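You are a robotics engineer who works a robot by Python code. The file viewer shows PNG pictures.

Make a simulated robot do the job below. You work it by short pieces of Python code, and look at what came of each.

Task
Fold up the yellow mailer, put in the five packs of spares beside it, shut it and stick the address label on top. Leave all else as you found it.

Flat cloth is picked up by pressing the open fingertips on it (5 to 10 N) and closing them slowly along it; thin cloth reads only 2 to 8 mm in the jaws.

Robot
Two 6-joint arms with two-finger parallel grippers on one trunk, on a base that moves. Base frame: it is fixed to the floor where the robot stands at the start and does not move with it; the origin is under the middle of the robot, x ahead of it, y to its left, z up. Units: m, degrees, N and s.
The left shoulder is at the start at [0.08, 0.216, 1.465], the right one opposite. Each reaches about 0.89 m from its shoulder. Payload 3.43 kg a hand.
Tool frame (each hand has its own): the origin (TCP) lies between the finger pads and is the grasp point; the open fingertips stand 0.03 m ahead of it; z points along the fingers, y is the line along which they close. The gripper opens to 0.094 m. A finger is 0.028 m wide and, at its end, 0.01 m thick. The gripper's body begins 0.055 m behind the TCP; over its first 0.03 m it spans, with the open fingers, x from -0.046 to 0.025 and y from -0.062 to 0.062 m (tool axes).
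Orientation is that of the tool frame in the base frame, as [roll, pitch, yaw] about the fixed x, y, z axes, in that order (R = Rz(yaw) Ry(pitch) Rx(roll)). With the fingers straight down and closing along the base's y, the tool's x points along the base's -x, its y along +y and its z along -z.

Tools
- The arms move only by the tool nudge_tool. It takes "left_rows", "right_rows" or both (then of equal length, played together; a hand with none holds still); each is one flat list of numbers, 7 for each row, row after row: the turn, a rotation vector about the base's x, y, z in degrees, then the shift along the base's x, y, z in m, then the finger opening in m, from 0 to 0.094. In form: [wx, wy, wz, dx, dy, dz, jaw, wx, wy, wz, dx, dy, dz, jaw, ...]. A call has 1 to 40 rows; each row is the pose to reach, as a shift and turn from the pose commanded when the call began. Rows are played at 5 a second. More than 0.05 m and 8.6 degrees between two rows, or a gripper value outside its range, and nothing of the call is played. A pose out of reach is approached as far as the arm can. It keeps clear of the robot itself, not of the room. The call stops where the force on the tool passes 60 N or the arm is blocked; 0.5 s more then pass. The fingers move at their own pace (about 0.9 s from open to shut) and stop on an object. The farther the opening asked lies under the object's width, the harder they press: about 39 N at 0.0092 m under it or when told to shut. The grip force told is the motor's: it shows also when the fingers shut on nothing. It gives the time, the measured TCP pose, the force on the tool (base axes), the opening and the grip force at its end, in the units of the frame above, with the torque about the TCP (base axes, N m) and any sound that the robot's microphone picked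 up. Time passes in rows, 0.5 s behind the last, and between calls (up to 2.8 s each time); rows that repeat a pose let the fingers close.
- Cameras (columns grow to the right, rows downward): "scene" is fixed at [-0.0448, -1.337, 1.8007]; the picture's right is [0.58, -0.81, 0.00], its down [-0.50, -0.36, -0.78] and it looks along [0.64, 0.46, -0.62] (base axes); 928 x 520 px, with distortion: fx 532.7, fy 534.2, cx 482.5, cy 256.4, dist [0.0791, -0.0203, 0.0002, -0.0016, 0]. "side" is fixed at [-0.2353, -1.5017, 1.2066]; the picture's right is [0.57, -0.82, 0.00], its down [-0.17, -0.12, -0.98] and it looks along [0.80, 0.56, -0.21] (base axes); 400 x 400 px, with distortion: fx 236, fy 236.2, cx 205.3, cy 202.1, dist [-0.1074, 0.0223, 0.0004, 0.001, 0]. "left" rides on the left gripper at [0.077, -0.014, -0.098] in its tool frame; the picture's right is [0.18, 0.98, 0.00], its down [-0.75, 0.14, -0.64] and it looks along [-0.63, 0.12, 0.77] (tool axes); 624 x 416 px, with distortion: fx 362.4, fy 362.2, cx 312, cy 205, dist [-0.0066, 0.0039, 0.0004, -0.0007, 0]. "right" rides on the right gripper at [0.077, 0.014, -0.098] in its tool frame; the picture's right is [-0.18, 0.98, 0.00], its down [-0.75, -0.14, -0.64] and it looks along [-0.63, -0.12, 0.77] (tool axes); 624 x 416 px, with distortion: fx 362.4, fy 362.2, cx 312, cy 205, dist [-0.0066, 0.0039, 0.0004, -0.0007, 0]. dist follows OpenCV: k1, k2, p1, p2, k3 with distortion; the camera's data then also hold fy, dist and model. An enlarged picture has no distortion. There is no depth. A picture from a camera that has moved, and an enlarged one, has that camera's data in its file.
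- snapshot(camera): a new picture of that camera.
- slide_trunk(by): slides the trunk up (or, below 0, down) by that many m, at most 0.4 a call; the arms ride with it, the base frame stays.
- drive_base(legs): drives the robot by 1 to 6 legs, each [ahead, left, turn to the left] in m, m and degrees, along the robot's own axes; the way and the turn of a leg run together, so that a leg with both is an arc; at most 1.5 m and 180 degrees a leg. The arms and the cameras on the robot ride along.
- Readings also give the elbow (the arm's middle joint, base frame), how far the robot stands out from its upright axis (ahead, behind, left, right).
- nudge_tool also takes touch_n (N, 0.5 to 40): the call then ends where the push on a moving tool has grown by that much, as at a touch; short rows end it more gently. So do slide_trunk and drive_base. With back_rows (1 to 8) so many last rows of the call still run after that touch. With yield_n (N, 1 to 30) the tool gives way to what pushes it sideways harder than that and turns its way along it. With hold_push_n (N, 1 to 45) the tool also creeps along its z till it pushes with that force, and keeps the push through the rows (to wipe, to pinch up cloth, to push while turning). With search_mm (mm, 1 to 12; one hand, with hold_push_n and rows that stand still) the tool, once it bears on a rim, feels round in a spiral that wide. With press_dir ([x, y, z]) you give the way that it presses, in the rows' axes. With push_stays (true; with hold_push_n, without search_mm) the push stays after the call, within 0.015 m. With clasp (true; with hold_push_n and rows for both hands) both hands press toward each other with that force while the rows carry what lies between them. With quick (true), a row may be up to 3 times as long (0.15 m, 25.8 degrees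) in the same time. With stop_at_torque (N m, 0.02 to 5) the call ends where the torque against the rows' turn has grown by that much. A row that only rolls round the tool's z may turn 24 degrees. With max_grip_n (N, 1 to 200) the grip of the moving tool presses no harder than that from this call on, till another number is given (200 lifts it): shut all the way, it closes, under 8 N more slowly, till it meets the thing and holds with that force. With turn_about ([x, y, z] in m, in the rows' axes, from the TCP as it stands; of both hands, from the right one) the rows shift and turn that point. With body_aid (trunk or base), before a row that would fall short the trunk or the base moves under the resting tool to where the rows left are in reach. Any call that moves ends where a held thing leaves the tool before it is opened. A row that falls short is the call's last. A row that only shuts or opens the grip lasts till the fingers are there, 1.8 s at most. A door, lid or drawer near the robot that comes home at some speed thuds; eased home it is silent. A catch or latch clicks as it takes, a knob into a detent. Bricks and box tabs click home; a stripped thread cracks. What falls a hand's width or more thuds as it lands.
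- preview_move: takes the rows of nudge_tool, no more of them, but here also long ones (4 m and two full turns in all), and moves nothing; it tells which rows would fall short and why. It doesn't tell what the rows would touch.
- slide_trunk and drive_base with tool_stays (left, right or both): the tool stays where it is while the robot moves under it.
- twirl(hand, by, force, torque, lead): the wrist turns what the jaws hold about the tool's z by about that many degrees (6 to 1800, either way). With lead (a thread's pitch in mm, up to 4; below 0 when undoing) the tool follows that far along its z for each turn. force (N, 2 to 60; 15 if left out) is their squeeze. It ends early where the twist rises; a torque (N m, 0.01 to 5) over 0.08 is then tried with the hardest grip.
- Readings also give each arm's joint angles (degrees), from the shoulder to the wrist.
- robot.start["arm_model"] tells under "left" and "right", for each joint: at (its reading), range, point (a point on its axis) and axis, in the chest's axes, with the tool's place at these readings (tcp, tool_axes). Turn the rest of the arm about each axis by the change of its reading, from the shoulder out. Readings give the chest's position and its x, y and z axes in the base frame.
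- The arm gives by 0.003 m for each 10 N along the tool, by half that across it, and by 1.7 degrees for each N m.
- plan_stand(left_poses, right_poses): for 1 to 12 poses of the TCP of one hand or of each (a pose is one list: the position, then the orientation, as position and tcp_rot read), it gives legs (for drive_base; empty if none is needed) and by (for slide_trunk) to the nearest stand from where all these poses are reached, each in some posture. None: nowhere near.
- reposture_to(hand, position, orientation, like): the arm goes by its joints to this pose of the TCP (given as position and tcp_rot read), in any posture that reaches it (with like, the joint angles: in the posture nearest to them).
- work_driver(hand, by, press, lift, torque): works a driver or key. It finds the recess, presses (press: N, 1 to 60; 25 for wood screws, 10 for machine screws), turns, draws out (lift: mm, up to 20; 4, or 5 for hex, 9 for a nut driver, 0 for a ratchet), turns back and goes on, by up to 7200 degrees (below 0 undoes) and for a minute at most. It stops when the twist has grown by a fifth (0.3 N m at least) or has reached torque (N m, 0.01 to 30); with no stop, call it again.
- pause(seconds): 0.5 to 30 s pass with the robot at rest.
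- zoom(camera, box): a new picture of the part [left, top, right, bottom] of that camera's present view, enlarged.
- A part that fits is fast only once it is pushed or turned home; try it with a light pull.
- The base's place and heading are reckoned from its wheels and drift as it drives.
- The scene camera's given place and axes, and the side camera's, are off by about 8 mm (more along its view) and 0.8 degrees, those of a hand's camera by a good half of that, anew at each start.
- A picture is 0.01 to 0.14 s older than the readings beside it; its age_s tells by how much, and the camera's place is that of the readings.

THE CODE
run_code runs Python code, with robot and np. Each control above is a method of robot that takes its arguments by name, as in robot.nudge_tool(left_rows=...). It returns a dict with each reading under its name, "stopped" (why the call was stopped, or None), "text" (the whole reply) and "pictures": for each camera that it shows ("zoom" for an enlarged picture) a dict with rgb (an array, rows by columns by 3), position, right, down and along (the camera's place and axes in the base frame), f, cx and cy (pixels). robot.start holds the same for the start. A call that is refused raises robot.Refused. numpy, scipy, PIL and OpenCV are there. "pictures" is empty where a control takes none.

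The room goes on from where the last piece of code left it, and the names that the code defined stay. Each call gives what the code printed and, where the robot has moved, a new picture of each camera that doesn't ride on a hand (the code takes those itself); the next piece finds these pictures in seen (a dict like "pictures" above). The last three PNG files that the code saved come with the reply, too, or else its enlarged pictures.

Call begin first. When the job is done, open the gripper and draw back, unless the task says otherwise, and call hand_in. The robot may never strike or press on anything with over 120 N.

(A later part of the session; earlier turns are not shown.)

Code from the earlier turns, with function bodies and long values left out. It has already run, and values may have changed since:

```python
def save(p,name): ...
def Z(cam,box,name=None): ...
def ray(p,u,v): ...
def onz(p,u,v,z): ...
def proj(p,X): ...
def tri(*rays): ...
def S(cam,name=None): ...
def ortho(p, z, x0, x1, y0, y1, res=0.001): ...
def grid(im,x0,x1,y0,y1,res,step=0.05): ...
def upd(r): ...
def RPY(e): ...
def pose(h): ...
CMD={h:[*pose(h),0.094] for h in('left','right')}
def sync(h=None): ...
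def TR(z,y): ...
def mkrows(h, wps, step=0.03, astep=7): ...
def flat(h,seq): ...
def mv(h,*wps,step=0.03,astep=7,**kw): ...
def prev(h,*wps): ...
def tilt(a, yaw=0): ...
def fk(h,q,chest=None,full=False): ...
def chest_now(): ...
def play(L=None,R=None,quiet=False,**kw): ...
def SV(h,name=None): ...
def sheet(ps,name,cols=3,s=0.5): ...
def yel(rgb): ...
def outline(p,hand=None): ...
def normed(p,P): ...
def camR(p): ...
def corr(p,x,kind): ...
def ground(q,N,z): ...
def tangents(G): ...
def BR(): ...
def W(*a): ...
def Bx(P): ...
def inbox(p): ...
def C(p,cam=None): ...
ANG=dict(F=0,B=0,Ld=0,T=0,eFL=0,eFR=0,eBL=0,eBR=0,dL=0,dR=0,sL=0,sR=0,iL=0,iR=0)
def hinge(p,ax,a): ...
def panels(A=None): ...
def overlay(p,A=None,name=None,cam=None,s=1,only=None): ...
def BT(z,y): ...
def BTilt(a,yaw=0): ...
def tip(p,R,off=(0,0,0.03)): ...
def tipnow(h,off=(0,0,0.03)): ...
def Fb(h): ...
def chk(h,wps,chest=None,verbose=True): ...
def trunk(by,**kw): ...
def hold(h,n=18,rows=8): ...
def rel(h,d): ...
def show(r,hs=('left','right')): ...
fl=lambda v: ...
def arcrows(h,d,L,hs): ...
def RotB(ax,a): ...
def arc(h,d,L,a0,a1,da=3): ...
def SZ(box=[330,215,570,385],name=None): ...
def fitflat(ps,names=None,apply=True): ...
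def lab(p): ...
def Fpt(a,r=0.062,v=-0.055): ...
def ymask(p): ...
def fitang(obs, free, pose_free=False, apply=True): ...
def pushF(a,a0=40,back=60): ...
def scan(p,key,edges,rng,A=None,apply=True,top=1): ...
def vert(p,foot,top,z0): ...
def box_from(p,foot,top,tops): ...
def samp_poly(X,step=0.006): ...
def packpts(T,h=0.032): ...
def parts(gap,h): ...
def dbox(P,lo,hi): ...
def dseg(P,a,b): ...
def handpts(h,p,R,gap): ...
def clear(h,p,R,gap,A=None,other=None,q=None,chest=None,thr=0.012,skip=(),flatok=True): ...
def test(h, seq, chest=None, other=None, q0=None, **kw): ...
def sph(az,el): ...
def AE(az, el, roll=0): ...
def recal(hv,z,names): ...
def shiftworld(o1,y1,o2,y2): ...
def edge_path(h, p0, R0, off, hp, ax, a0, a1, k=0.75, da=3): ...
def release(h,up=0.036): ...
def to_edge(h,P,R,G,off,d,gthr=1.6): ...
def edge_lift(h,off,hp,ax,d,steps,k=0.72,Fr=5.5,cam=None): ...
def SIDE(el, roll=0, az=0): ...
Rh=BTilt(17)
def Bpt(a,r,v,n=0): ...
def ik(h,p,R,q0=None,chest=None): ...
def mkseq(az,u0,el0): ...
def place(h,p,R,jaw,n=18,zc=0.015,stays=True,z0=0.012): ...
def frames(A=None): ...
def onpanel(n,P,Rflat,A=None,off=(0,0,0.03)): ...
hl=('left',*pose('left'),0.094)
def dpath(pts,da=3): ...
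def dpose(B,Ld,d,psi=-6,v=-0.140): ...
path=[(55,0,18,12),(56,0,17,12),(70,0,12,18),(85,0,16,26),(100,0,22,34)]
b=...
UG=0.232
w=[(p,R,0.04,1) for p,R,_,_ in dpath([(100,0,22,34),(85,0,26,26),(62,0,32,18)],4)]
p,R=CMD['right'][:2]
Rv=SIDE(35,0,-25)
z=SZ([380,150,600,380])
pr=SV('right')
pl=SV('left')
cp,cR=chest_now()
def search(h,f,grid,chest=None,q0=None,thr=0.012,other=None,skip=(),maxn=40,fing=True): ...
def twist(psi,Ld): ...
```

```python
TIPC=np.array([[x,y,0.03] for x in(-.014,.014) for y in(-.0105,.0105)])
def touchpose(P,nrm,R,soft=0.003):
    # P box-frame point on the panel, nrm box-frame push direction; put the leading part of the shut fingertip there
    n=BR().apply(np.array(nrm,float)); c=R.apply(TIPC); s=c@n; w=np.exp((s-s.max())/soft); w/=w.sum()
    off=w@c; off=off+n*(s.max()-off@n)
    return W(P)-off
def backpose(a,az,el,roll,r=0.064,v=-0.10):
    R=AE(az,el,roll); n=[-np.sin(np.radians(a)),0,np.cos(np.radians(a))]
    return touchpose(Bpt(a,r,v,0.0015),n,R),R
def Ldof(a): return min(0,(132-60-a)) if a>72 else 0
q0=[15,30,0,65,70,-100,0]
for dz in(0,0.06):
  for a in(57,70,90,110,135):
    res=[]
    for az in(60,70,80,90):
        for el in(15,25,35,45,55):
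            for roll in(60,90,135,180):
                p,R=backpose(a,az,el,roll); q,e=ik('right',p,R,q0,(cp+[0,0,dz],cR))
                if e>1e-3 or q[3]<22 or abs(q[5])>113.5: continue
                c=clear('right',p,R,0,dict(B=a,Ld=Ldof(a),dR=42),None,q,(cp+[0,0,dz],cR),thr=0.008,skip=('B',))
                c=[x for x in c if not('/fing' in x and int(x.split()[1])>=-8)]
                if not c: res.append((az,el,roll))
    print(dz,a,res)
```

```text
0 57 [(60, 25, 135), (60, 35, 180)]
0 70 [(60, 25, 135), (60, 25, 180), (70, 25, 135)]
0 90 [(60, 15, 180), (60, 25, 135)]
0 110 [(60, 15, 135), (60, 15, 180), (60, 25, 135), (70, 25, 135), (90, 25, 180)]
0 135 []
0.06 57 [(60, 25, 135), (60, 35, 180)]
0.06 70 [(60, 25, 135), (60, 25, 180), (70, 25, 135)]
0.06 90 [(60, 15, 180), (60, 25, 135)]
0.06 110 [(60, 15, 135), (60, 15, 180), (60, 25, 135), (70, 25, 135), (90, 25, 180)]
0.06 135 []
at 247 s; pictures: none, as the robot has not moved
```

```python
for o in((80,30,100),(85,40,90),(75,35,120),(90,50,90),(90,35,150)):
    print(o)
    test('right',[(*backpose(a,*o),0,dict(B=a,Ld=Ldof(a),dR=42)) for a in(57,70,90,110,135)],chest=(cp+[0,0,0.03],cR),q0=q0,other=hl,thr=0.01,skip=('B',))
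```

```text
(80, 30, 100)
[ 0.124 -0.107  0.046] q [ 12  20  75  60 -97  11]  ['Ld/fing 4', 'eBR/fing -9', 'eBR/body 9', 'dR/fing -3', 'dR/body -6']
[ 0.113 -0.104  0.057] q [ 12  17  80  61 -99  13]  ['Ld/fing -2', 'eBR/fing -9', 'dR/fing -1', 'dR/body -3']
[ 0.094 -0.1    0.07 ] q [  12   14   86   61 -101   16]  ['Ld/fing -0', 'eBR/fing -4', 'dR/fing -1', 'dR/body -2']
[ 0.072 -0.099  0.069] q [  13   11   91   61 -102   17]  ['Ld/fing -1', 'eBR/fing -2', 'dR/fing -1', 'dR/body -1']
[ 0.048 -0.099  0.055] q [  14    7   93   61 -102   15]  ['Ld/fing 1', 'eBR/fing 1', 'dR/fing 1', 'dR/body 0']
(85, 40, 90)
[ 0.126 -0.107  0.047] q [   9   22   77   51 -102    2]  ['Ld/fing 1', 'eBR/fing -7', 'dR/fing -3', 'dR/body -15']
[ 0.114 -0.105  0.056] q [   9   20   81   51 -104    4]  ['Ld/fing -0', 'eBR/fing -5', 'dR/fing -2', 'dR/body -10']
[ 0.092 -0.1    0.067] q [   9   17   88   52 -106    7]  ['Ld/fing -2', 'eBR/fing -2', 'dR/fing -3', 'dR/body -12']
[ 0.071 -0.096  0.069] q [   9   13   94   52 -107    8]  ['Ld/fing -4', 'eBR/fing 2', 'dR/fing -4', 'dR/body -11']
[ 0.046 -0.095  0.056] q [  10    9   97   52 -107    7]  ['Ld/fing -3', 'dR/fing -3', 'dR/body -11']
(75, 35, 120)
[ 0.126 -0.105  0.051] q [ 11  17  83  55 -95  38]  ['Ld/fing -4', 'eBR/fing -8', 'dR/fing -4', 'dR/body -8']
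[ 0.116 -0.104  0.061] q [ 11  15  87  56 -97  40]  ['Ld/fing -2', 'eBR/fing -5', 'dR/fing -1', 'dR/body 5']
[ 0.095 -0.103  0.067] q [ 11  12  92  56 -98  42]  ['Ld/fing 1', 'eBR/fing -3', 'dR/fing 2', 'dR/body 8']
[ 0.073 -0.103  0.064] q [ 12   9  96  56 -99  42]  ['Ld/fing 4', 'eBR/fing -1', 'dR/fing 4']
[ 0.047 -0.102  0.051] q [ 13   4  99  56 -99  40]  ['Ld/fing 4', 'eBR/fing 2', 'dR/fing 4']
(90, 50, 90)
[ 0.127 -0.107  0.048] q [   6   24   79   41 -106    2]  ['Ld/fing -2', 'Ld/body 5', 'eBR/fing -4', 'dR/fing -6', 'dR/body -15']
[ 0.114 -0.105  0.056] q [   6   23   83   42 -108    3]  ['Ld/fing -2', 'Ld/body 3', 'eBR/fing -2', 'dR/fing -4', 'dR/body -14']
[ 0.092 -0.1    0.066] q [   5   19   90   43 -111    6]  ['Ld/fing -6', 'Ld/body -1', 'eBR/fing 1', 'dR/fing -6', 'dR/body -15']
[ 0.07  -0.095  0.067] q [   5   16   95   43 -112    7]  ['Ld/fing -5', 'Ld/body -5', 'dR/fing -5', 'dR/body -14']
[ 0.046 -0.093  0.054] q [   5   12   99   43 -111    7]  ['Ld/fing -5', 'Ld/body -6', 'dR/fing -5', 'dR/body2 -14']
(90, 35, 150)
[ 0.128 -0.104  0.048] q [  10   26   68   55 -104   56]  ['Ld/fing 0', 'eBR/fing -5', 'dR/fing 1', 'dR/cam 2']
[ 0.115 -0.104  0.055] q [  10   24   73   56 -105   58]  ['Ld/fing 2', 'eBR/fing -4', 'dR/fing 4', 'dR/cam -9']
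[ 0.094 -0.104  0.06 ] q [  11   20   80   56 -107   60]  ['Ld/fing 4', 'eBR/fing -3', 'dR/cam -12']
[ 0.071 -0.102  0.059] q [  11   16   85   57 -109   61]  ['Ld/fing 5', 'eBR/fing 0', 'dR/fing 5', 'dR/cam -13']
[ 0.037 -0.093  0.059] q [  11   10   93   57 -110   63]  ['Ld/fing -4', 'eBR/fing 4', 'dR/fing -5', 'dR/cam -8']
at 247 s; pictures: none, as the robot has not moved
```

```python
ch=(cp+[0,0,0.06],cR)
for t,u in((17,-0.02),(10,-0.02),(8,-0.012),(5,-0.015)):
    R=BTilt(t); p=tip([u,-0.02,0.005],R); q,e=ik('left',p,R,None,ch)
    print(t,u,q.round(),round(e,4),[(Ld,clear('left',p,R,0.094,dict(B=134,Ld=Ld,dR=42),q=q,chest=ch,thr=0.0,skip=('F',))) for Ld in(-25,-32,-40,-48)],clear('left',p,R,0.094,dict(B=134,Ld=-60,dR=42),q=q,chest=ch,thr=0.02))
def Ldof(a): return min(0,90-a)
R=BTilt(8); hl=('left',tip([-0.014,-0.02,0.005],R),R,0.094)
for o in((76,28,125),(72,30,130)):
    test('right',[(*backpose(a,*o),0,dict(B=a,Ld=Ldof(a),dR=42)) for a in(57,70,90,110,135)],chest=ch,q0=q0,other=hl,thr=0.018,skip=('B',))
```

```text
17 -0.02 [-44.   3.   0. 103. -12. -95.  45.] 0.0 [(-25, []), (-32, []), (-40, []), (-48, [])] ['F/body 11']
10 -0.02 [ -41.    6.    0.  101.   -7. -100.   43.] 0.0 [(-25, ['Ld/wrist -17', 'T/fore -26']), (-32, ['T/fore -2']), (-40, []), (-48, [])] []
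8 -0.012 [ -39.    8.    0.   99.   -5. -101.   42.] 0.0 [(-25, ['Ld/wrist -31', 'T/fore -41']), (-32, ['Ld/wrist -13', 'T/fore -18']), (-40, ['Ld/body -1']), (-48, [])] ['Ld/body 12']
5 -0.015 [ -38.    9.    0.   97.   -3. -103.   41.] 0.0 [(-25, ['Ld/wrist -38', 'T/fore -46']), (-32, ['Ld/wrist -21', 'T/fore -27']), (-40, ['Ld/body -3', 'T/fore -1']), (-48, [])] ['Ld/body 10']
[ 0.126 -0.105  0.05 ] q [ 12  18  71  62 -92  33]  ['Ld/fing -2', 'eBR/fing -9', 'eBR/body 9', 'dR/fing -2', 'dR/body 3']
[ 0.116 -0.104  0.06 ] q [ 13  16  76  62 -93  35]  ['Ld/fing -0', 'eBR/fing -9', 'eBR/body 9', 'dR/fing 1', 'dR/body 14']
[ 0.095 -0.104  0.066] q [ 14  12  82  62 -95  37]  ['Ld/fing 3', 'eBR/fing -6', 'eBR/body 10', 'dR/fing 4', 'dR/cam -1']
[ 0.073 -0.104  0.063] q [ 14   9  86  62 -96  37]  ['Ld/fing 5', 'eBR/fing -4', 'eBR/body 11', 'dR/fing 6', 'dR/cam -3']
[ 0.046 -0.102  0.052] q [ 15   5  89  62 -96  36]  ['Ld/fing 3', 'eBR/fing -0', 'eBR/body 11', 'dR/fing 3', 'dR/cam -5']
[ 0.127 -0.106  0.051] q [ 12  15  76  60 -89  43]  ['Ld/fing -2', 'eBR/fing -9', 'eBR/body 11', 'dR/fing -2', 'dR/body 3']
[ 0.116 -0.106  0.06 ] q [ 12  13  81  60 -91  44]  ['Ld/fing -0', 'eBR/fing -9', 'eBR/body 12', 'dR/fing 1', 'dR/body 11']
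[ 0.094 -0.106  0.065] q [ 13  10  86  60 -92  46]  ['Ld/fing 2', 'eBR/fing -7', 'eBR/body 13', 'dR/fing 4', 'dR/cam -7']
[ 0.072 -0.106  0.062] q [ 14   6  90  60 -93  46]  ['Ld/fing 4', 'eBR/fing -5', 'eBR/body 14', 'dR/fing 5', 'dR/cam -9']
[ 0.042 -0.1    0.053] q [ 15   2  94  60 -94  45]  ['Ld/fing -1', 'eBR/fing -1', 'eBR/body 15', 'dR/fing -1', 'dR/cam -11']
at 247 s; pictures: none, as the robot has not moved
```

```python
release('left'); 
mv('left',(tip([0.0,-0.01,0.025],Rh),Rh,None),quiet=True)
trunk(0.06)
R8=BTilt(8)
place('left',[-0.014,-0.01],R8,0.094,n=35,z0=0.015)
z=SZ([380,150,600,380]); pr=SV('right')
fitang([(z,'Ld',1,(464,200)),(z,'Ld',2,(308,149)),(z,'B',1,(437,331))],['B'],apply=False)
overlay(z,name='a.png')
O=(76,28,115); Rb=AE(*O); hl=('left',*pose('left'),0.094)
way=[(tip([0.15,-0.23,0.12],Rb),Rb,0),(tip([0.15,-0.17,0.085],Rb),Rb,0),(tip([0.148,-0.13,0.06],Rb),Rb,0),(tip([0.143,-0.108,0.05],Rb),Rb,0)]
test('right',way+[(*backpose(a,*O),0,dict(B=a,Ld=Ldof(a),dR=42)) for a in(57,70,90,110,135)],other=hl,thr=0.015)
```

```text
chest [0.2284, -0.6438, 1.3324]
L tip [-0.0158 -0.0105  0.0048] rot [179.9, 7.9, -172.4] F [ 0.8 -0.7  1.5] gap 0.0938 g 0.0 q [ -39    7    0  101   -6 -102   41]
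  > stopped in row 7 (left hand): touch
L tip [-0.0157 -0.0108  0.0043] rot [-179.9, 8.2, -172.6] F [ 0.1  5.4 36.5] gap 0.0932 g 0.1 q [ -39    7    0  100   -6 -101   41]
{'B': 56.5} [] res [ 3.3  1.1 -2.8 -2.1  0.6 -3.2]
[ 0.15 -0.23  0.12] q [  25   30   65   62 -105   23]  []
[ 0.15  -0.17   0.085] q [ 19  25  66  62 -99  23]  []
[ 0.148 -0.13   0.06 ] q [ 15  23  66  62 -93  22]  ['eBR/fing 6']
[ 0.143 -0.108  0.05 ] q [ 12  21  67  62 -91  22]  ['eBR/fing -2', 'eBR/body 7', 'dR/body 4']
[ 0.124 -0.106  0.049] q [ 13  17  72  62 -92  24]  ['B/fing -4', 'Ld/fing -1', 'eBR/fing -9', 'eBR/car 8', 'dR/fing -2', 'dR/body -5']
[ 0.115 -0.104  0.061] q [ 13  16  77  62 -93  26]  ['B/fing -5', 'Ld/fing -1', 'eBR/fing -9', 'eBR/body 9', 'dR/fing -1', 'dR/body 7']
[ 0.095 -0.103  0.068] q [ 13  12  83  62 -95  28]  ['B/fing -1', 'Ld/fing 2', 'eBR/fing -5', 'eBR/body 10', 'dR/fing 3', 'dR/cam 3']
[ 0.073 -0.103  0.065] q [ 14   9  87  62 -96  28]  ['B/fing 1', 'Ld/fing 4', 'eBR/fing -4', 'eBR/body 11', 'dR/fing 6', 'dR/cam 1']
[ 0.048 -0.102  0.052] q [ 15   5  89  62 -97  26]  ['B/fing 2', 'Ld/fing 6', 'eBR/fing -0', 'eBR/body 11', 'dR/fing 7', 'dR/cam -1']
at 255 s; pictures: scene, side, a.png
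```

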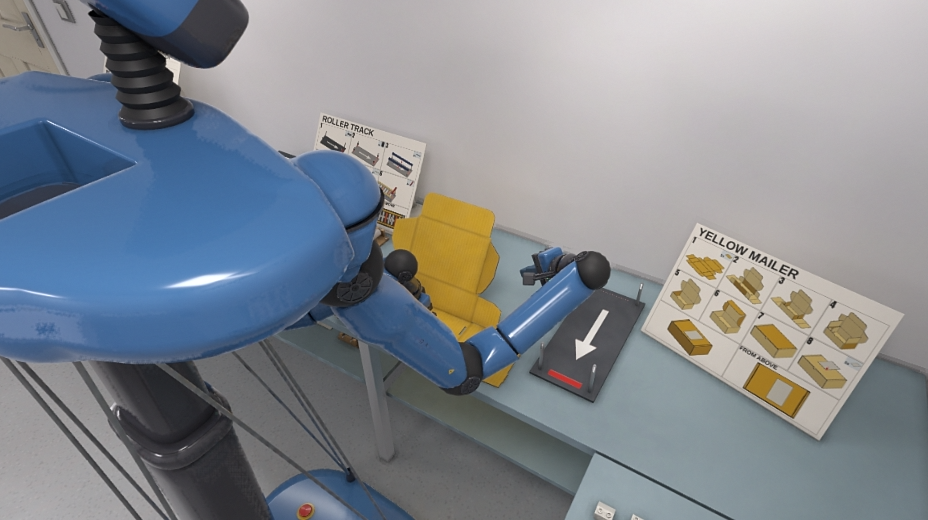

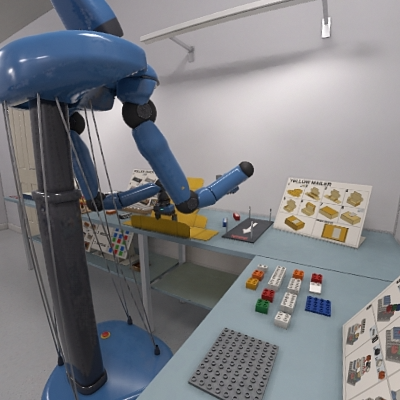

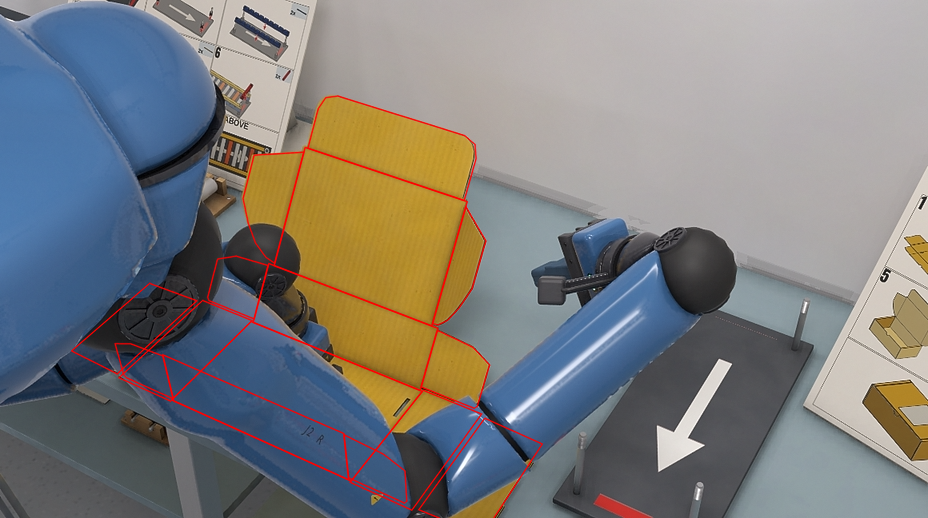

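```python
sync('right')
r=mv('right',*way,step=0.015)
def bp(a0,a1,da=3.5): return [(*backpose(a,*O),0,1) for a in np.linspace(a0,a1,int(np.ceil(abs(a1-a0)/da))+1)[1:]]
r=mv('right',(*backpose(57,*O),0),step=0.005)
ims=[]
for a0,a1 in((57,75),(75,92),(92,110)):
    r=mv('right',*bp(a0,a1),(None,None,None,2)); print(Fb('left').round(1))
    ims.append(SV('right'))
    if r['bad'] or np.linalg.norm(Fb('right'))>16: break
sheet(ims,'a.png',2,0.9); z=SZ([380,150,600,380]); overlay(z,dict(B=a1,Ld=-10),name='b.png')
```

```text
R tip [ 0.1423 -0.1066  0.0522] rot [120.6, -22.0, 161.1] F [0.9 0.1 0.6] gap 0.0 g 30.3 q [ 12  21   0  67  62 -91  22]
R tip [ 0.1236 -0.1057  0.0512] rot [120.5, -21.9, 161.0] F [1.  0.1 2.5] gap 0.0 g 30.6 q [ 13  18   0  72  62 -92  24]
R tip [ 0.1098 -0.1022  0.0645] rot [120.5, -22.0, 161.0] F [ 1.7 -1.   1.4] gap 0.0 g 30.0 q [ 13  15   0  78  62 -94  27]
[-0.3  4.2 35.8]
R tip [ 0.0929 -0.1022  0.0676] rot [120.4, -21.9, 161.1] F [ 2.2 -0.9 -0.8] gap 0.0 g 30.6 q [ 13  12   0  83  62 -95  28]
[-0.6  5.5 35.5]
R tip [ 0.0739 -0.101   0.0664] rot [120.3, -22.0, 161.1] F [1.7 1.9 1.4] gap 0.0 g 30.8 q [ 14   9   0  87  62 -96  28]
[-1.8  4.4 35.4]
at 265 s; pictures: scene, side, a.png, b.png
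```

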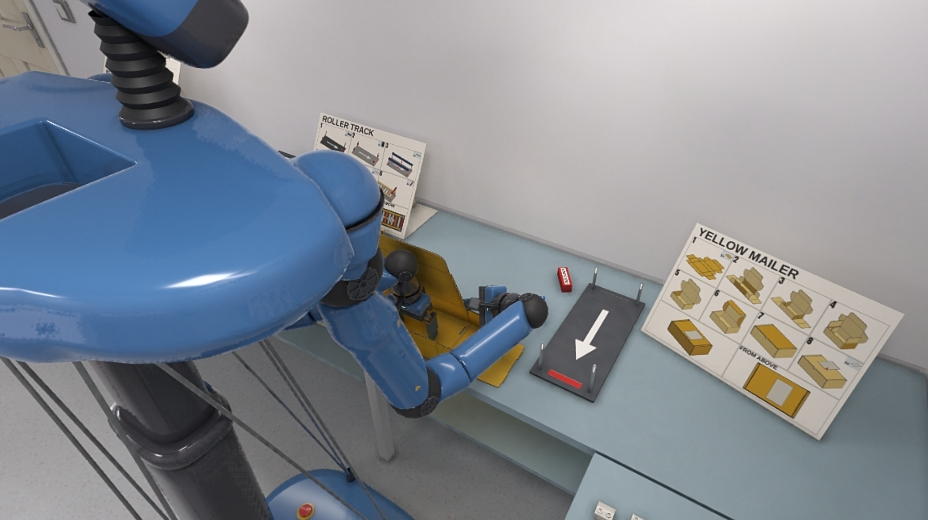

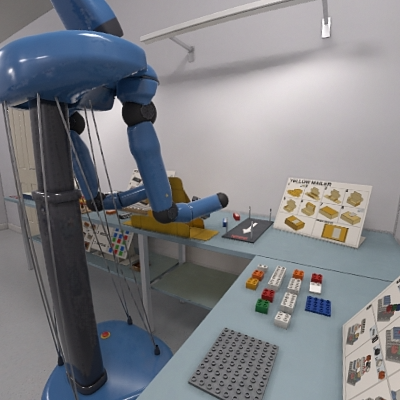

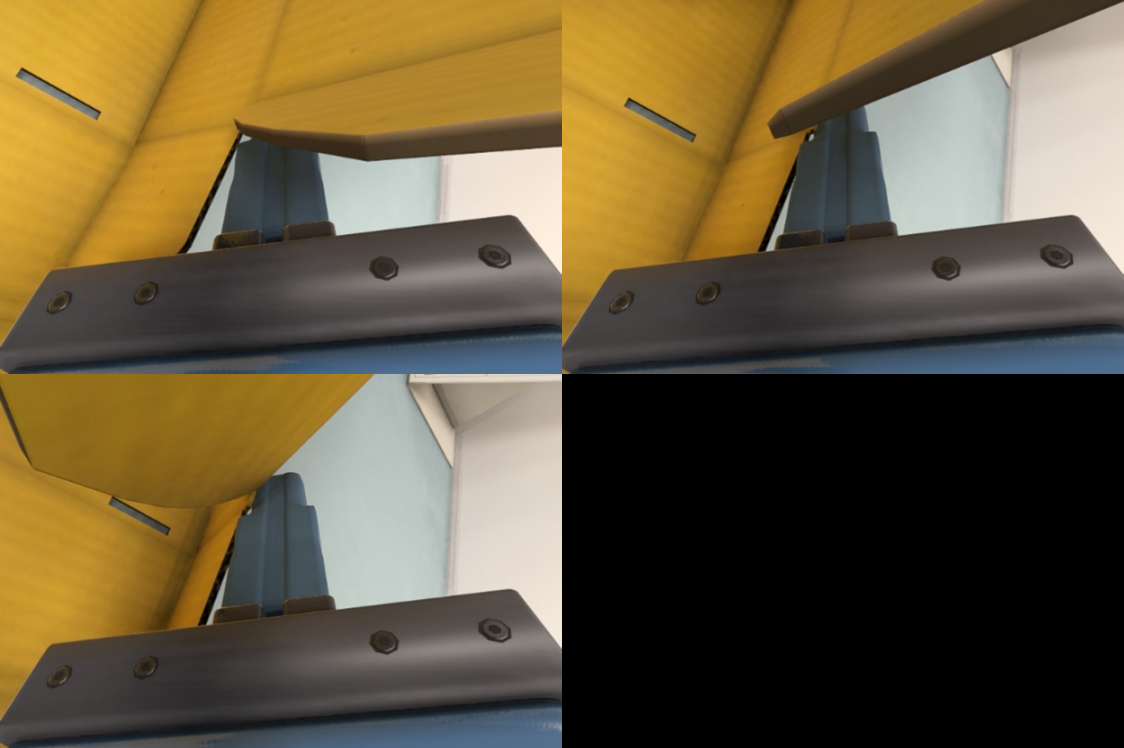

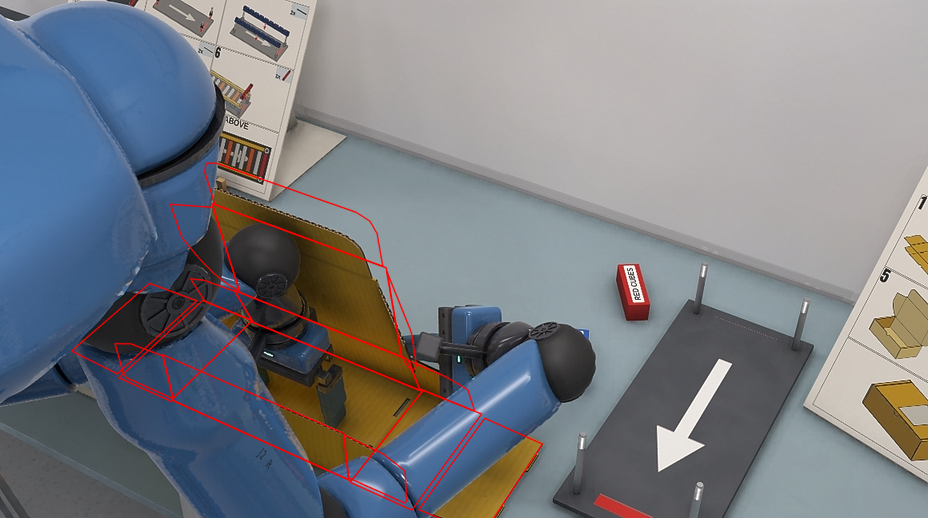

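```python
r=mv('right',*bp(110,127),(None,None,None,2)); print(Fb('left').round(1))
z1=SZ([380,150,600,380]); p1=SV('right')
r=mv('right',*bp(127,70),(None,None,None,2))
z=SZ([380,150,600,380]); pr=SV('right'); ANG.update(B=82,Ld=-5)
overlay(z1,dict(B=127,Ld=-25),name='a.png'); overlay(z,name='b.png'); overlay(pr,name='c.png',s=1.5)
```

```text
R tip [ 0.0581 -0.1021  0.06  ] rot [120.1, -21.9, 160.8] F [5.9 2.  5.2] gap 0.0 g 29.6 q [ 15   6   0  89  63 -96  27]
[-0.8  3.8 35.3]
R tip [ 0.1162 -0.1025  0.0645] rot [120.4, -21.9, 161.2] F [1.4 0.3 6.2] gap 0.0 g 30.1 q [ 13  16   0  77  62 -94  26]
at 270 s; pictures: scene, side, a.png, b.png, c.png
```

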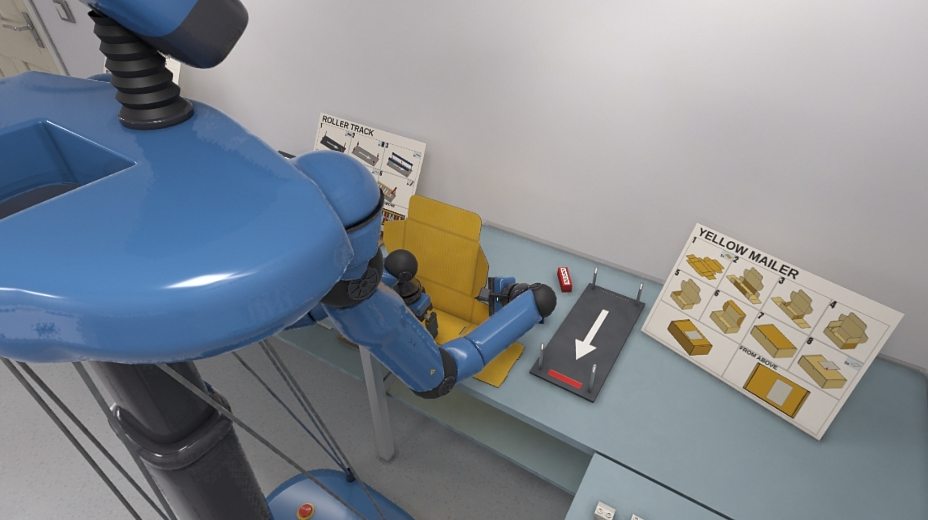

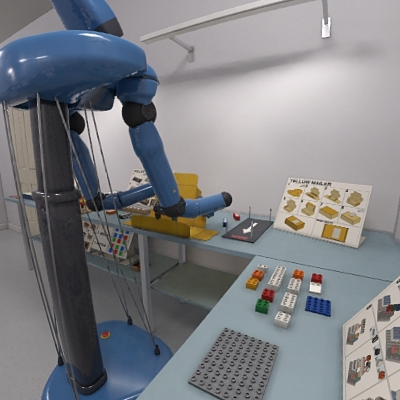

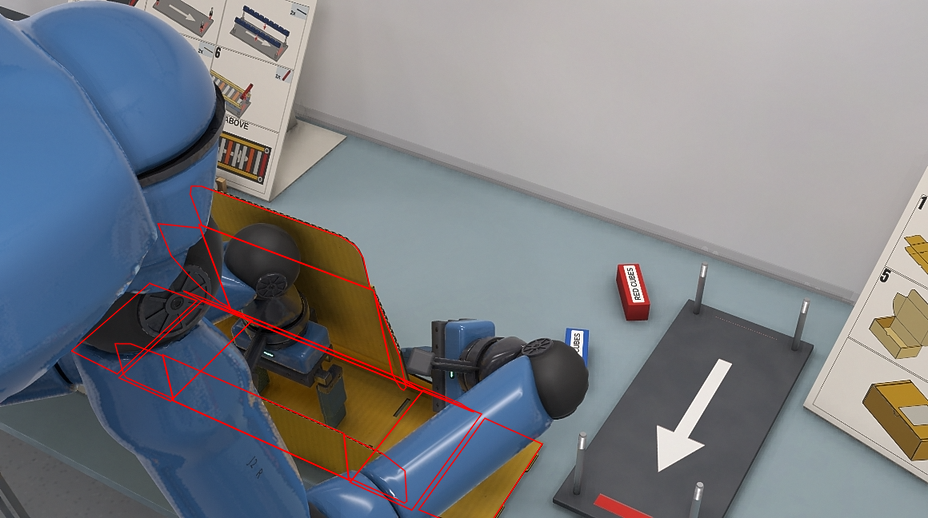

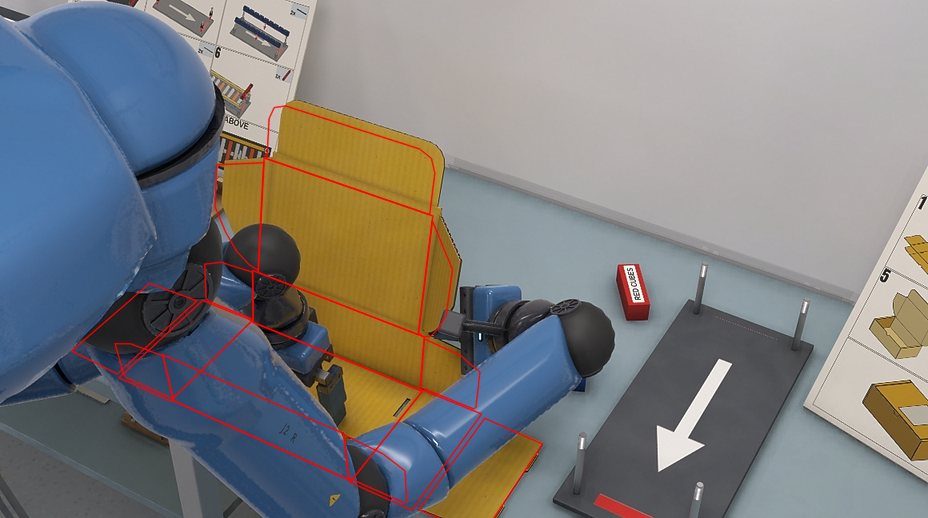

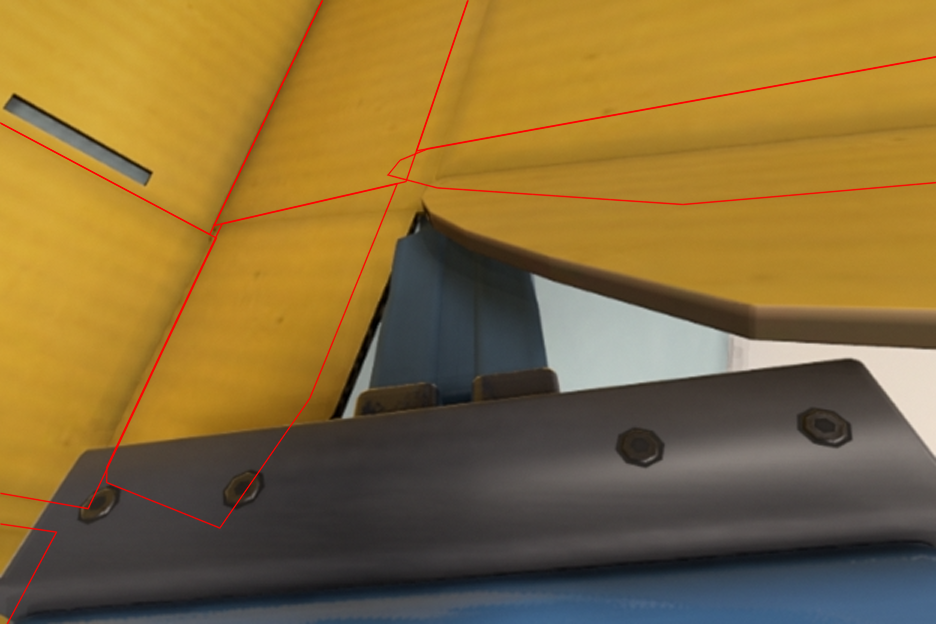

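```python
r=mv('right',(rel('right',[0.002,-0.02,0.004]),None,None),step=0.005)
r=mv('right',(tip([0.125,-0.17,0.09],Rb),Rb,0),(tip([0.11,-0.23,0.13],Rb),Rb,0),(None,None,None,2),step=0.015)
z=SZ([380,150,600,380]); pr=SV('right')
overlay(z,name='b.png'); overlay(pr,name='c.png',s=1.5)
```

```text
R tip [ 0.1186 -0.1245  0.0649] rot [120.4, -22.0, 161.1] F [ 0.1  0.5 -0.1] gap 0.0 g 29.8 q [ 15  17   0  75  62 -96  25]
R tip [ 0.1094 -0.228   0.1288] rot [120.4, -22.0, 161.0] F [-0.6  0.6 -0.1] gap 0.0 g 30.3 q [  27   24    0   77   64 -110   27]
at 275 s; pictures: scene, side, b.png, c.png
```

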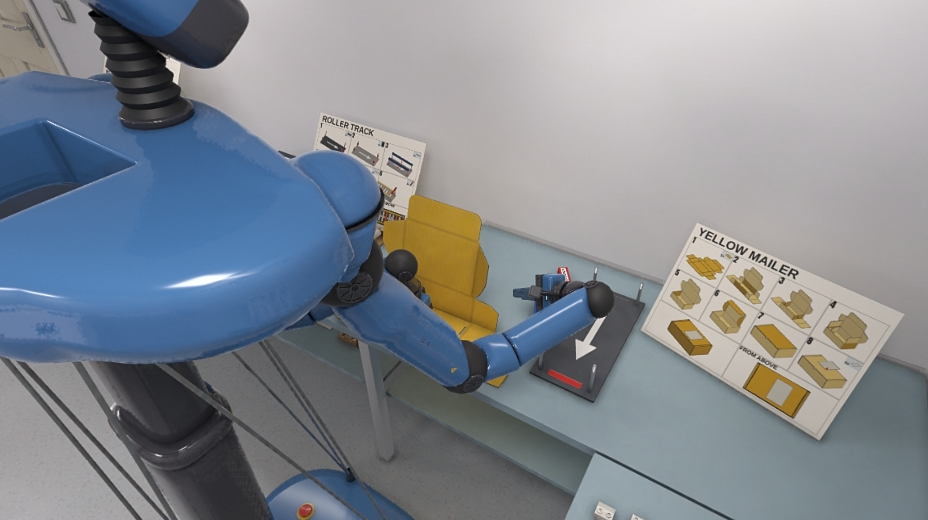

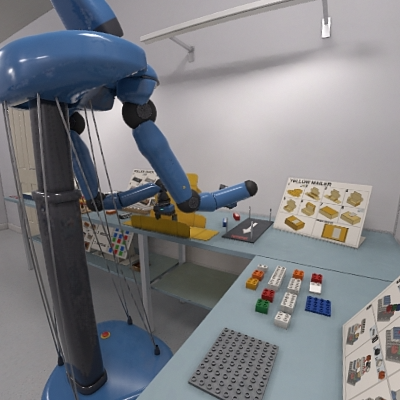

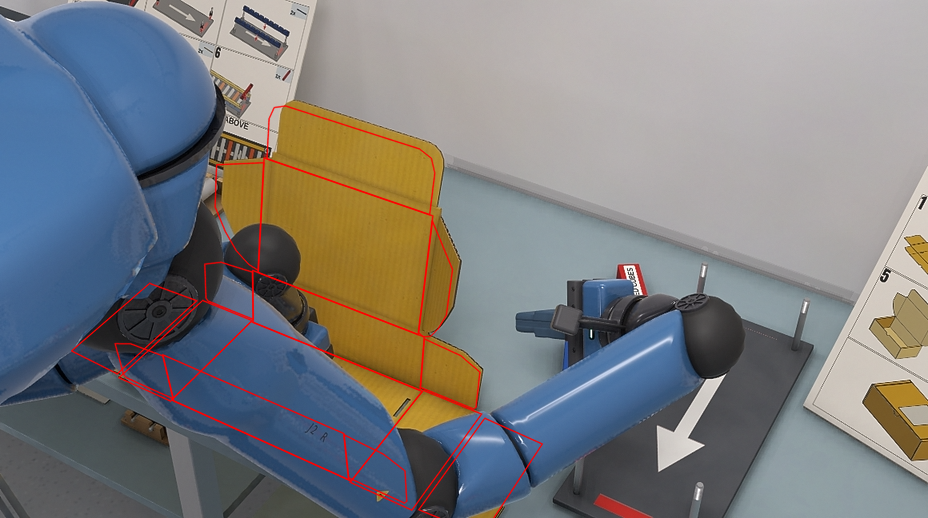

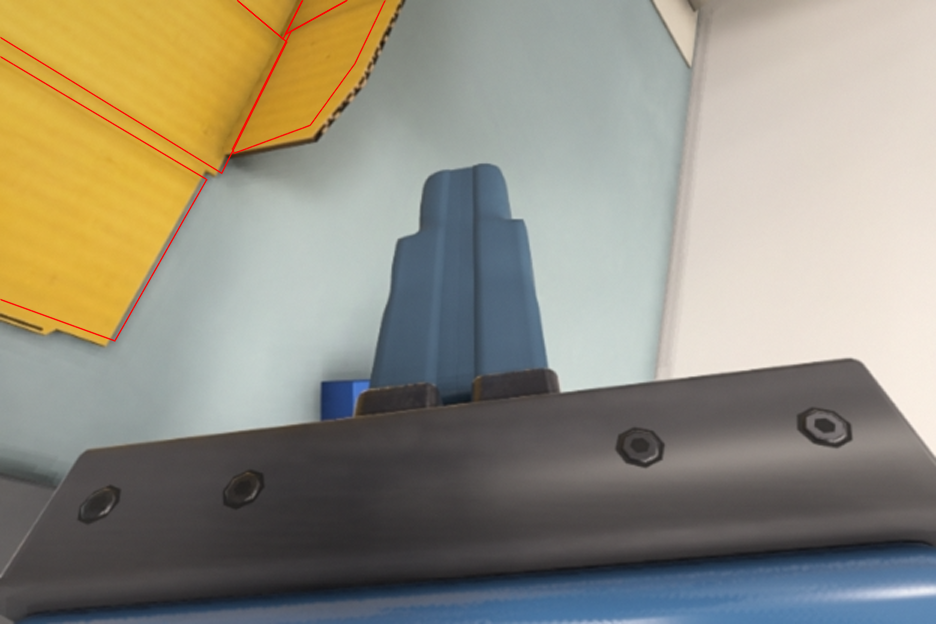

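```python
fitflat([z,pr],['R','base'])
fitang([(pr,'eBR',3,(317/1.5,139/1.5)),(pr,'eBR',(4,5),(385/1.5,30/1.5)),(z,'eBR',3,(482,368)),(z,'B',1,(429,336)),(z,'Ld',1,(441,209)),(z,'Ld',2,(273,155)),(z,'T',(3,4),(360,119)),(z,'dR',5,(460,262))],['B','Ld','dR','eBR','T'])
overlay(z,name='b.png'); overlay(pr,name='c.png',s=1.5)
```

```text
fit [-0.0018 -0.003 ] -0.11840250301421175 218 1785 0.2701783167060577
{'o': array([ 0.6596, -0.6358,  0.8   ]), 'yaw': np.float64(7.306716051052146)}
{'B': 76.3, 'Ld': -3.2, 'dR': 41.2, 'eBR': -1.1, 'T': -7.4} [] res [-0.9  1.3  0.3  1.9  2.9 -0.3 -0.4  1.   2.8  1.2 -0.7 -0.   0.   1. ]
at 275 s; pictures: b.png, c.png
```

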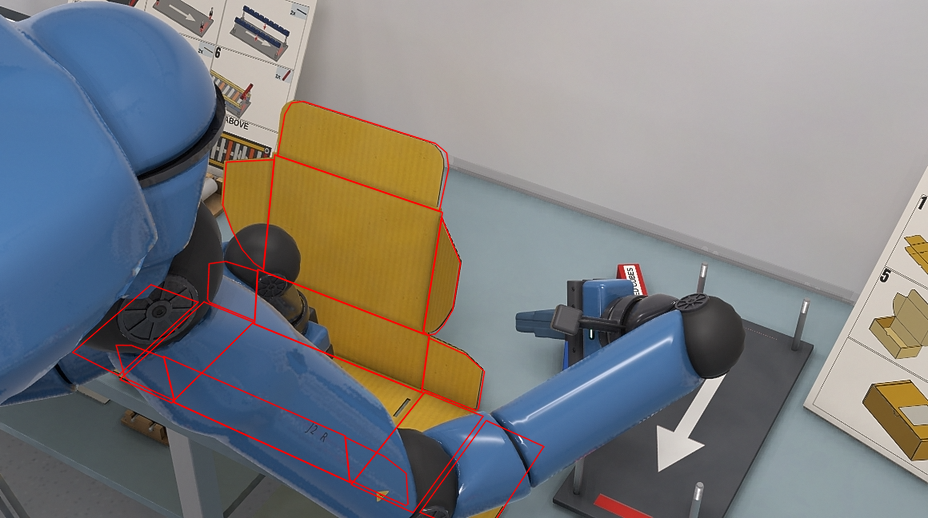

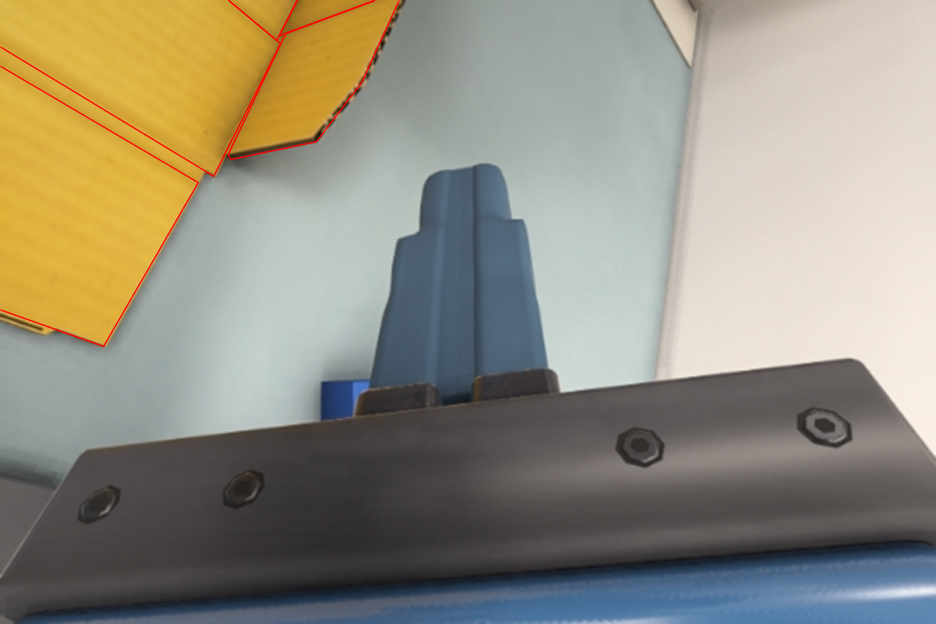

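```python
def Ldof(a): return min(-3,(102-a) if a<127 else -25-(a-127)*1.9)
hl=('left',*pose('left'),0.094)
for o in((76,28,115),(78,28,105),(76,31,120)):
    print(o)
    test('right',[(*backpose(a,*o,r=0.06,v=-0.104),0,dict(B=a,Ld=Ldof(a),dR=42)) for a in(77,110,130,143)],other=hl,thr=0.012)
```

```text
(76, 28, 115)
[ 0.108 -0.107  0.061] q [ 14  14  79  62 -95  26]  ['B/fing -2', 'Ld/fing 2', 'eBR/fing -9', 'eBR/car 12', 'dR/fing 3']
[ 0.074 -0.107  0.062] q [ 15   9  86  62 -97  27]  ['B/fing 1', 'eBR/fing -5', 'dR/cam -4']
[ 0.055 -0.106  0.052] q [ 16   6  88  62 -97  26]  ['B/fing 3', 'eBR/fing -2', 'dR/cam -4']
[ 0.043 -0.105  0.044] q [ 16   4  89  62 -97  25]  ['B/fing 3', 'eBR/fing -0', 'dR/cam 3']
(78, 28, 105)
[ 0.106 -0.107  0.06 ] q [ 14  15  77  62 -96  15]  ['B/fing -2', 'Ld/fing 0', 'eBR/fing -9', 'eBR/body 11', 'dR/fing 0', 'dR/body 6']
[ 0.073 -0.104  0.064] q [ 15  10  85  62 -98  17]  ['B/fing 2', 'eBR/fing -3', 'eBR/body 12', 'dR/cam 3']
[ 0.055 -0.104  0.054] q [ 16   7  87  62 -99  15]  ['B/fing 3', 'eBR/fing -1', 'eBR/body 12', 'dR/cam 3']
[ 0.045 -0.104  0.045] q [ 16   6  87  62 -98  14]  ['B/fing 3', 'eBR/fing 1', 'eBR/body 12', 'dR/cam 9']
(76, 31, 120)
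[ 0.108 -0.108  0.06 ] q [ 13  14  81  59 -95  33]  ['B/fing -2', 'Ld/fing 3', 'eBR/fing -9', 'dR/fing 3']
[ 0.074 -0.107  0.06 ] q [ 14   9  88  59 -97  34]  ['B/fing 2', 'eBR/fing -5', 'dR/cam -8']
[ 0.055 -0.107  0.051] q [ 15   6  90  59 -97  33]  ['B/fing 3', 'eBR/fing -1', 'dR/cam -9']
[ 0.041 -0.104  0.044] q [ 16   4  91  59 -97  32]  ['B/fing 2', 'eBR/fing 1', 'dR/cam -4']
at 275 s; pictures: none, as the robot has not moved
```

```python
O=(77,28,108); Rb=AE(*O)
def bp(a0,a1,da=3.5,v=-0.103): return [(*backpose(a,*O,r=0.061,v=v),0,1) for a in np.linspace(a0,a1,int(np.ceil(abs(a1-a0)/da))+1)[1:]]
def overB(amax,a0=76):
    sync('right')
    mv('right',(tip([0.125,-0.17,0.088],Rb),Rb,0),(tip([0.122,-0.125,0.066],Rb),Rb,0),(*backpose(a0-4,*O,r=0.061,v=-0.108),0),step=0.012,quiet=True)
    r=mv('right',*bp(a0-4,120),(None,None,None,1))
    r=mv('right',*bp(120,amax,2),(None,None,None,2)); print(Fb('left').round(1))
    z1=SZ([380,150,600,380])
    r=mv('right',*bp(amax,100,4),*bp(100,84,4,v=-0.118))
    r=mv('right',(tip([0.11,-0.17,0.09],Rb),Rb,0),(tip([0.10,-0.215,0.12],Rb),Rb,0),(None,None,None,2),step=0.012)
    return z1,SZ([380,150,600,380]),SV('right')
z1,z,pr=overB(141)
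ANG.update(B=87,Ld=-20)
overlay(z1,dict(B=141,Ld=-50),name='a.png');overlay(z,name='b.png'); overlay(pr,name='c.png',s=1.5)
```

```text
R tip [ 0.0667 -0.1056  0.063 ] rot [119.1, -15.7, 165.5] F [ 5.7 -0.3  0.8] gap 0.0 g 30.7 q [ 16   8   0  87  62 -98  20]
R tip [ 0.0509 -0.1071  0.0531] rot [118.6, -15.6, 165.2] F [9.9 2.5 9.7] gap 0.0 g 30.5 q [ 16   6   0  88  63 -98  18]
[-3.   3.2 36.2]
R tip [ 0.1013 -0.1217  0.0667] rot [119.2, -16.0, 165.8] F [ 0.1  0.2 -0.2] gap 0.0 g 30.0 q [ 16  15   0  79  62 -98  18]
R tip [ 0.1007 -0.2194  0.1225] rot [119.2, -15.8, 165.6] F [-0.7  0.1 -0.5] gap 0.0 g 30.2 q [  27   22    0   78   64 -110   19]
at 289 s; pictures: scene, side, a.png, b.png, c.png
```

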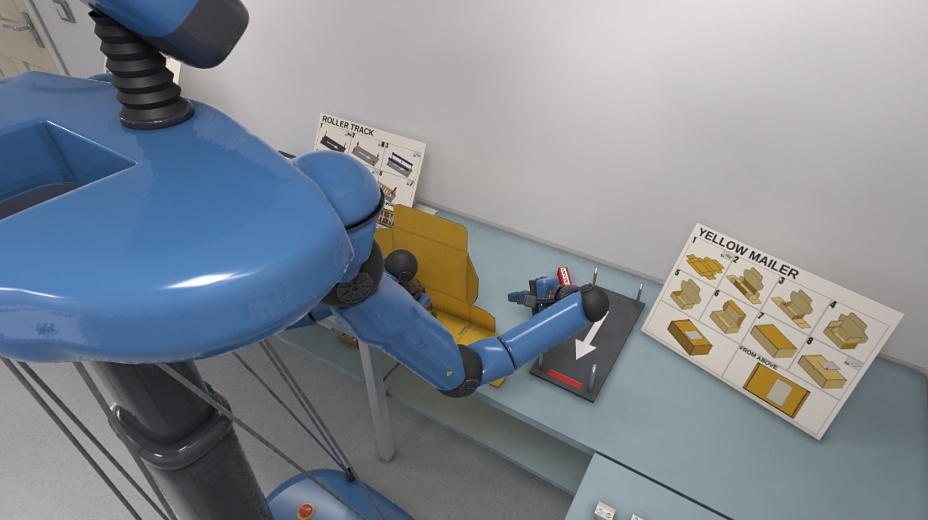

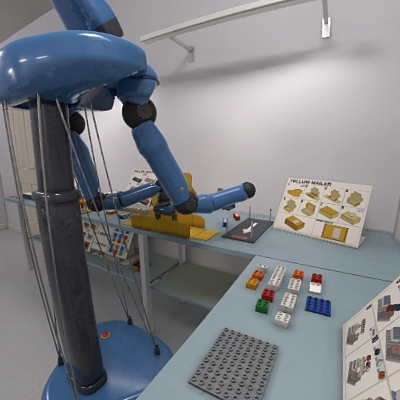

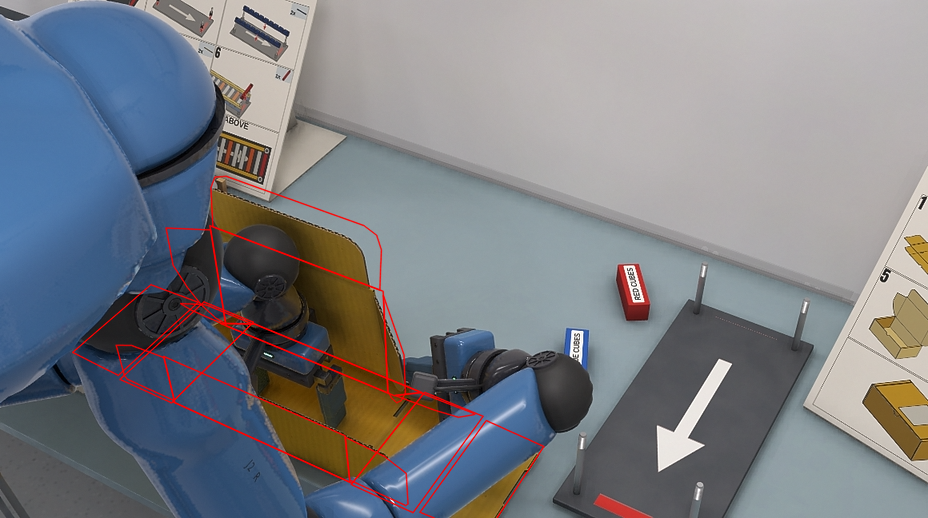

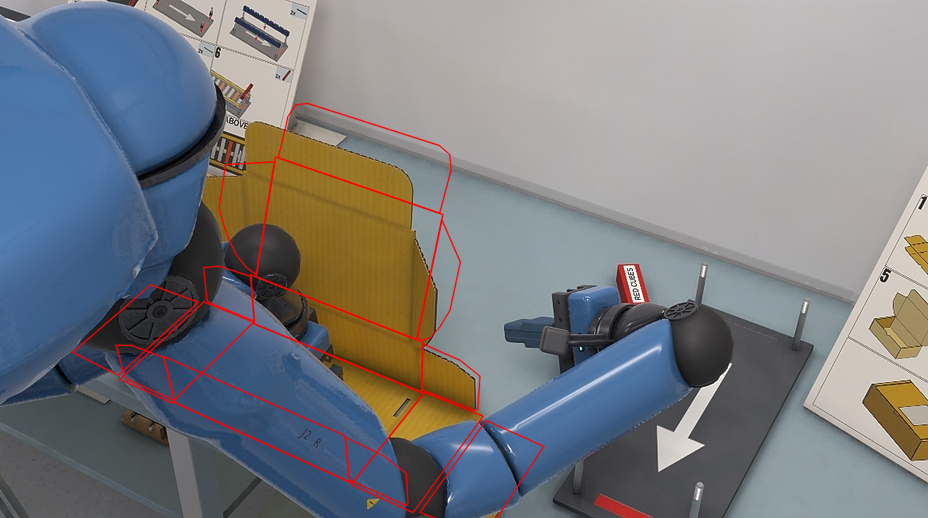

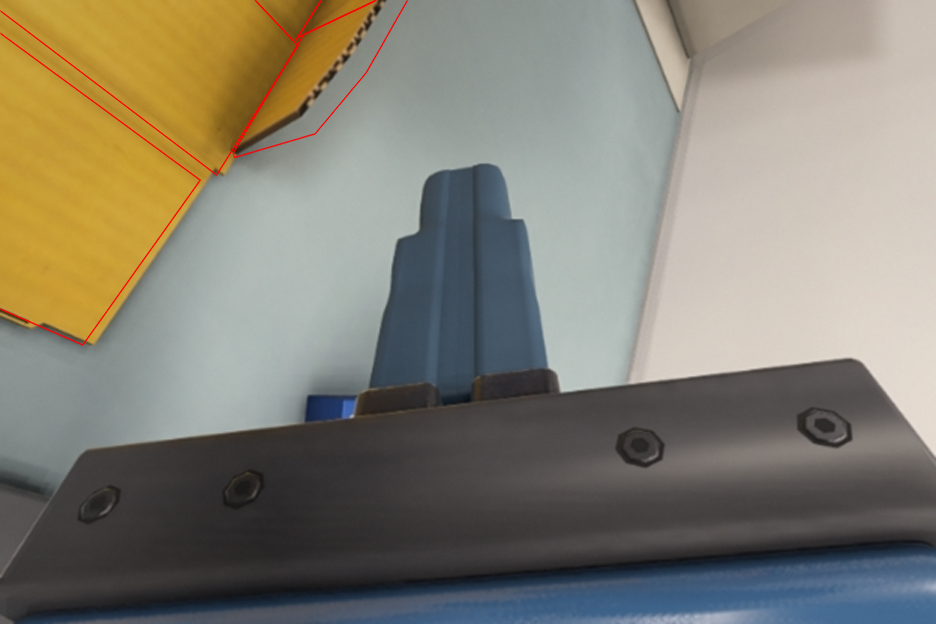

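```python
fitflat([pr],['R','base'],apply=False)
fitang([(pr,'iR',2,(93/1.5,344/1.5)),(pr,'sR',2,(224/1.5,175/1.5)),(pr,'eBR',3,(300/1.5,113/1.5)),(pr,'eBR',(4,5),(370/1.5,15/1.5)),(z,'eBR',3,(474,383)),(z,'Ld',1,(414,231)),(z,'Ld',2,(245,174)),(z,'T',(3,4),(330,141)),(z,'dR',5,(436,287))],['B','Ld','dR','eBR','T'],pose_free=False)
overlay(z,name='b.png'); overlay(pr,name='c.png',s=1.5)
```

```text
fit [0.0011 0.0013] 0.19278424131480018 225 357 0.37750151505661256
{'B': 93.3, 'Ld': -8.3, 'dR': 41.6, 'eBR': 0.4, 'T': -6.0} [] res [-7.3  0.2 -5.4 -0.5 -2.8  1.5  0.2  1.9 -2.7  3.3  1.3  0.9 -2.2  0.   0.7  4.2]
at 289 s; pictures: b.png, c.png
```

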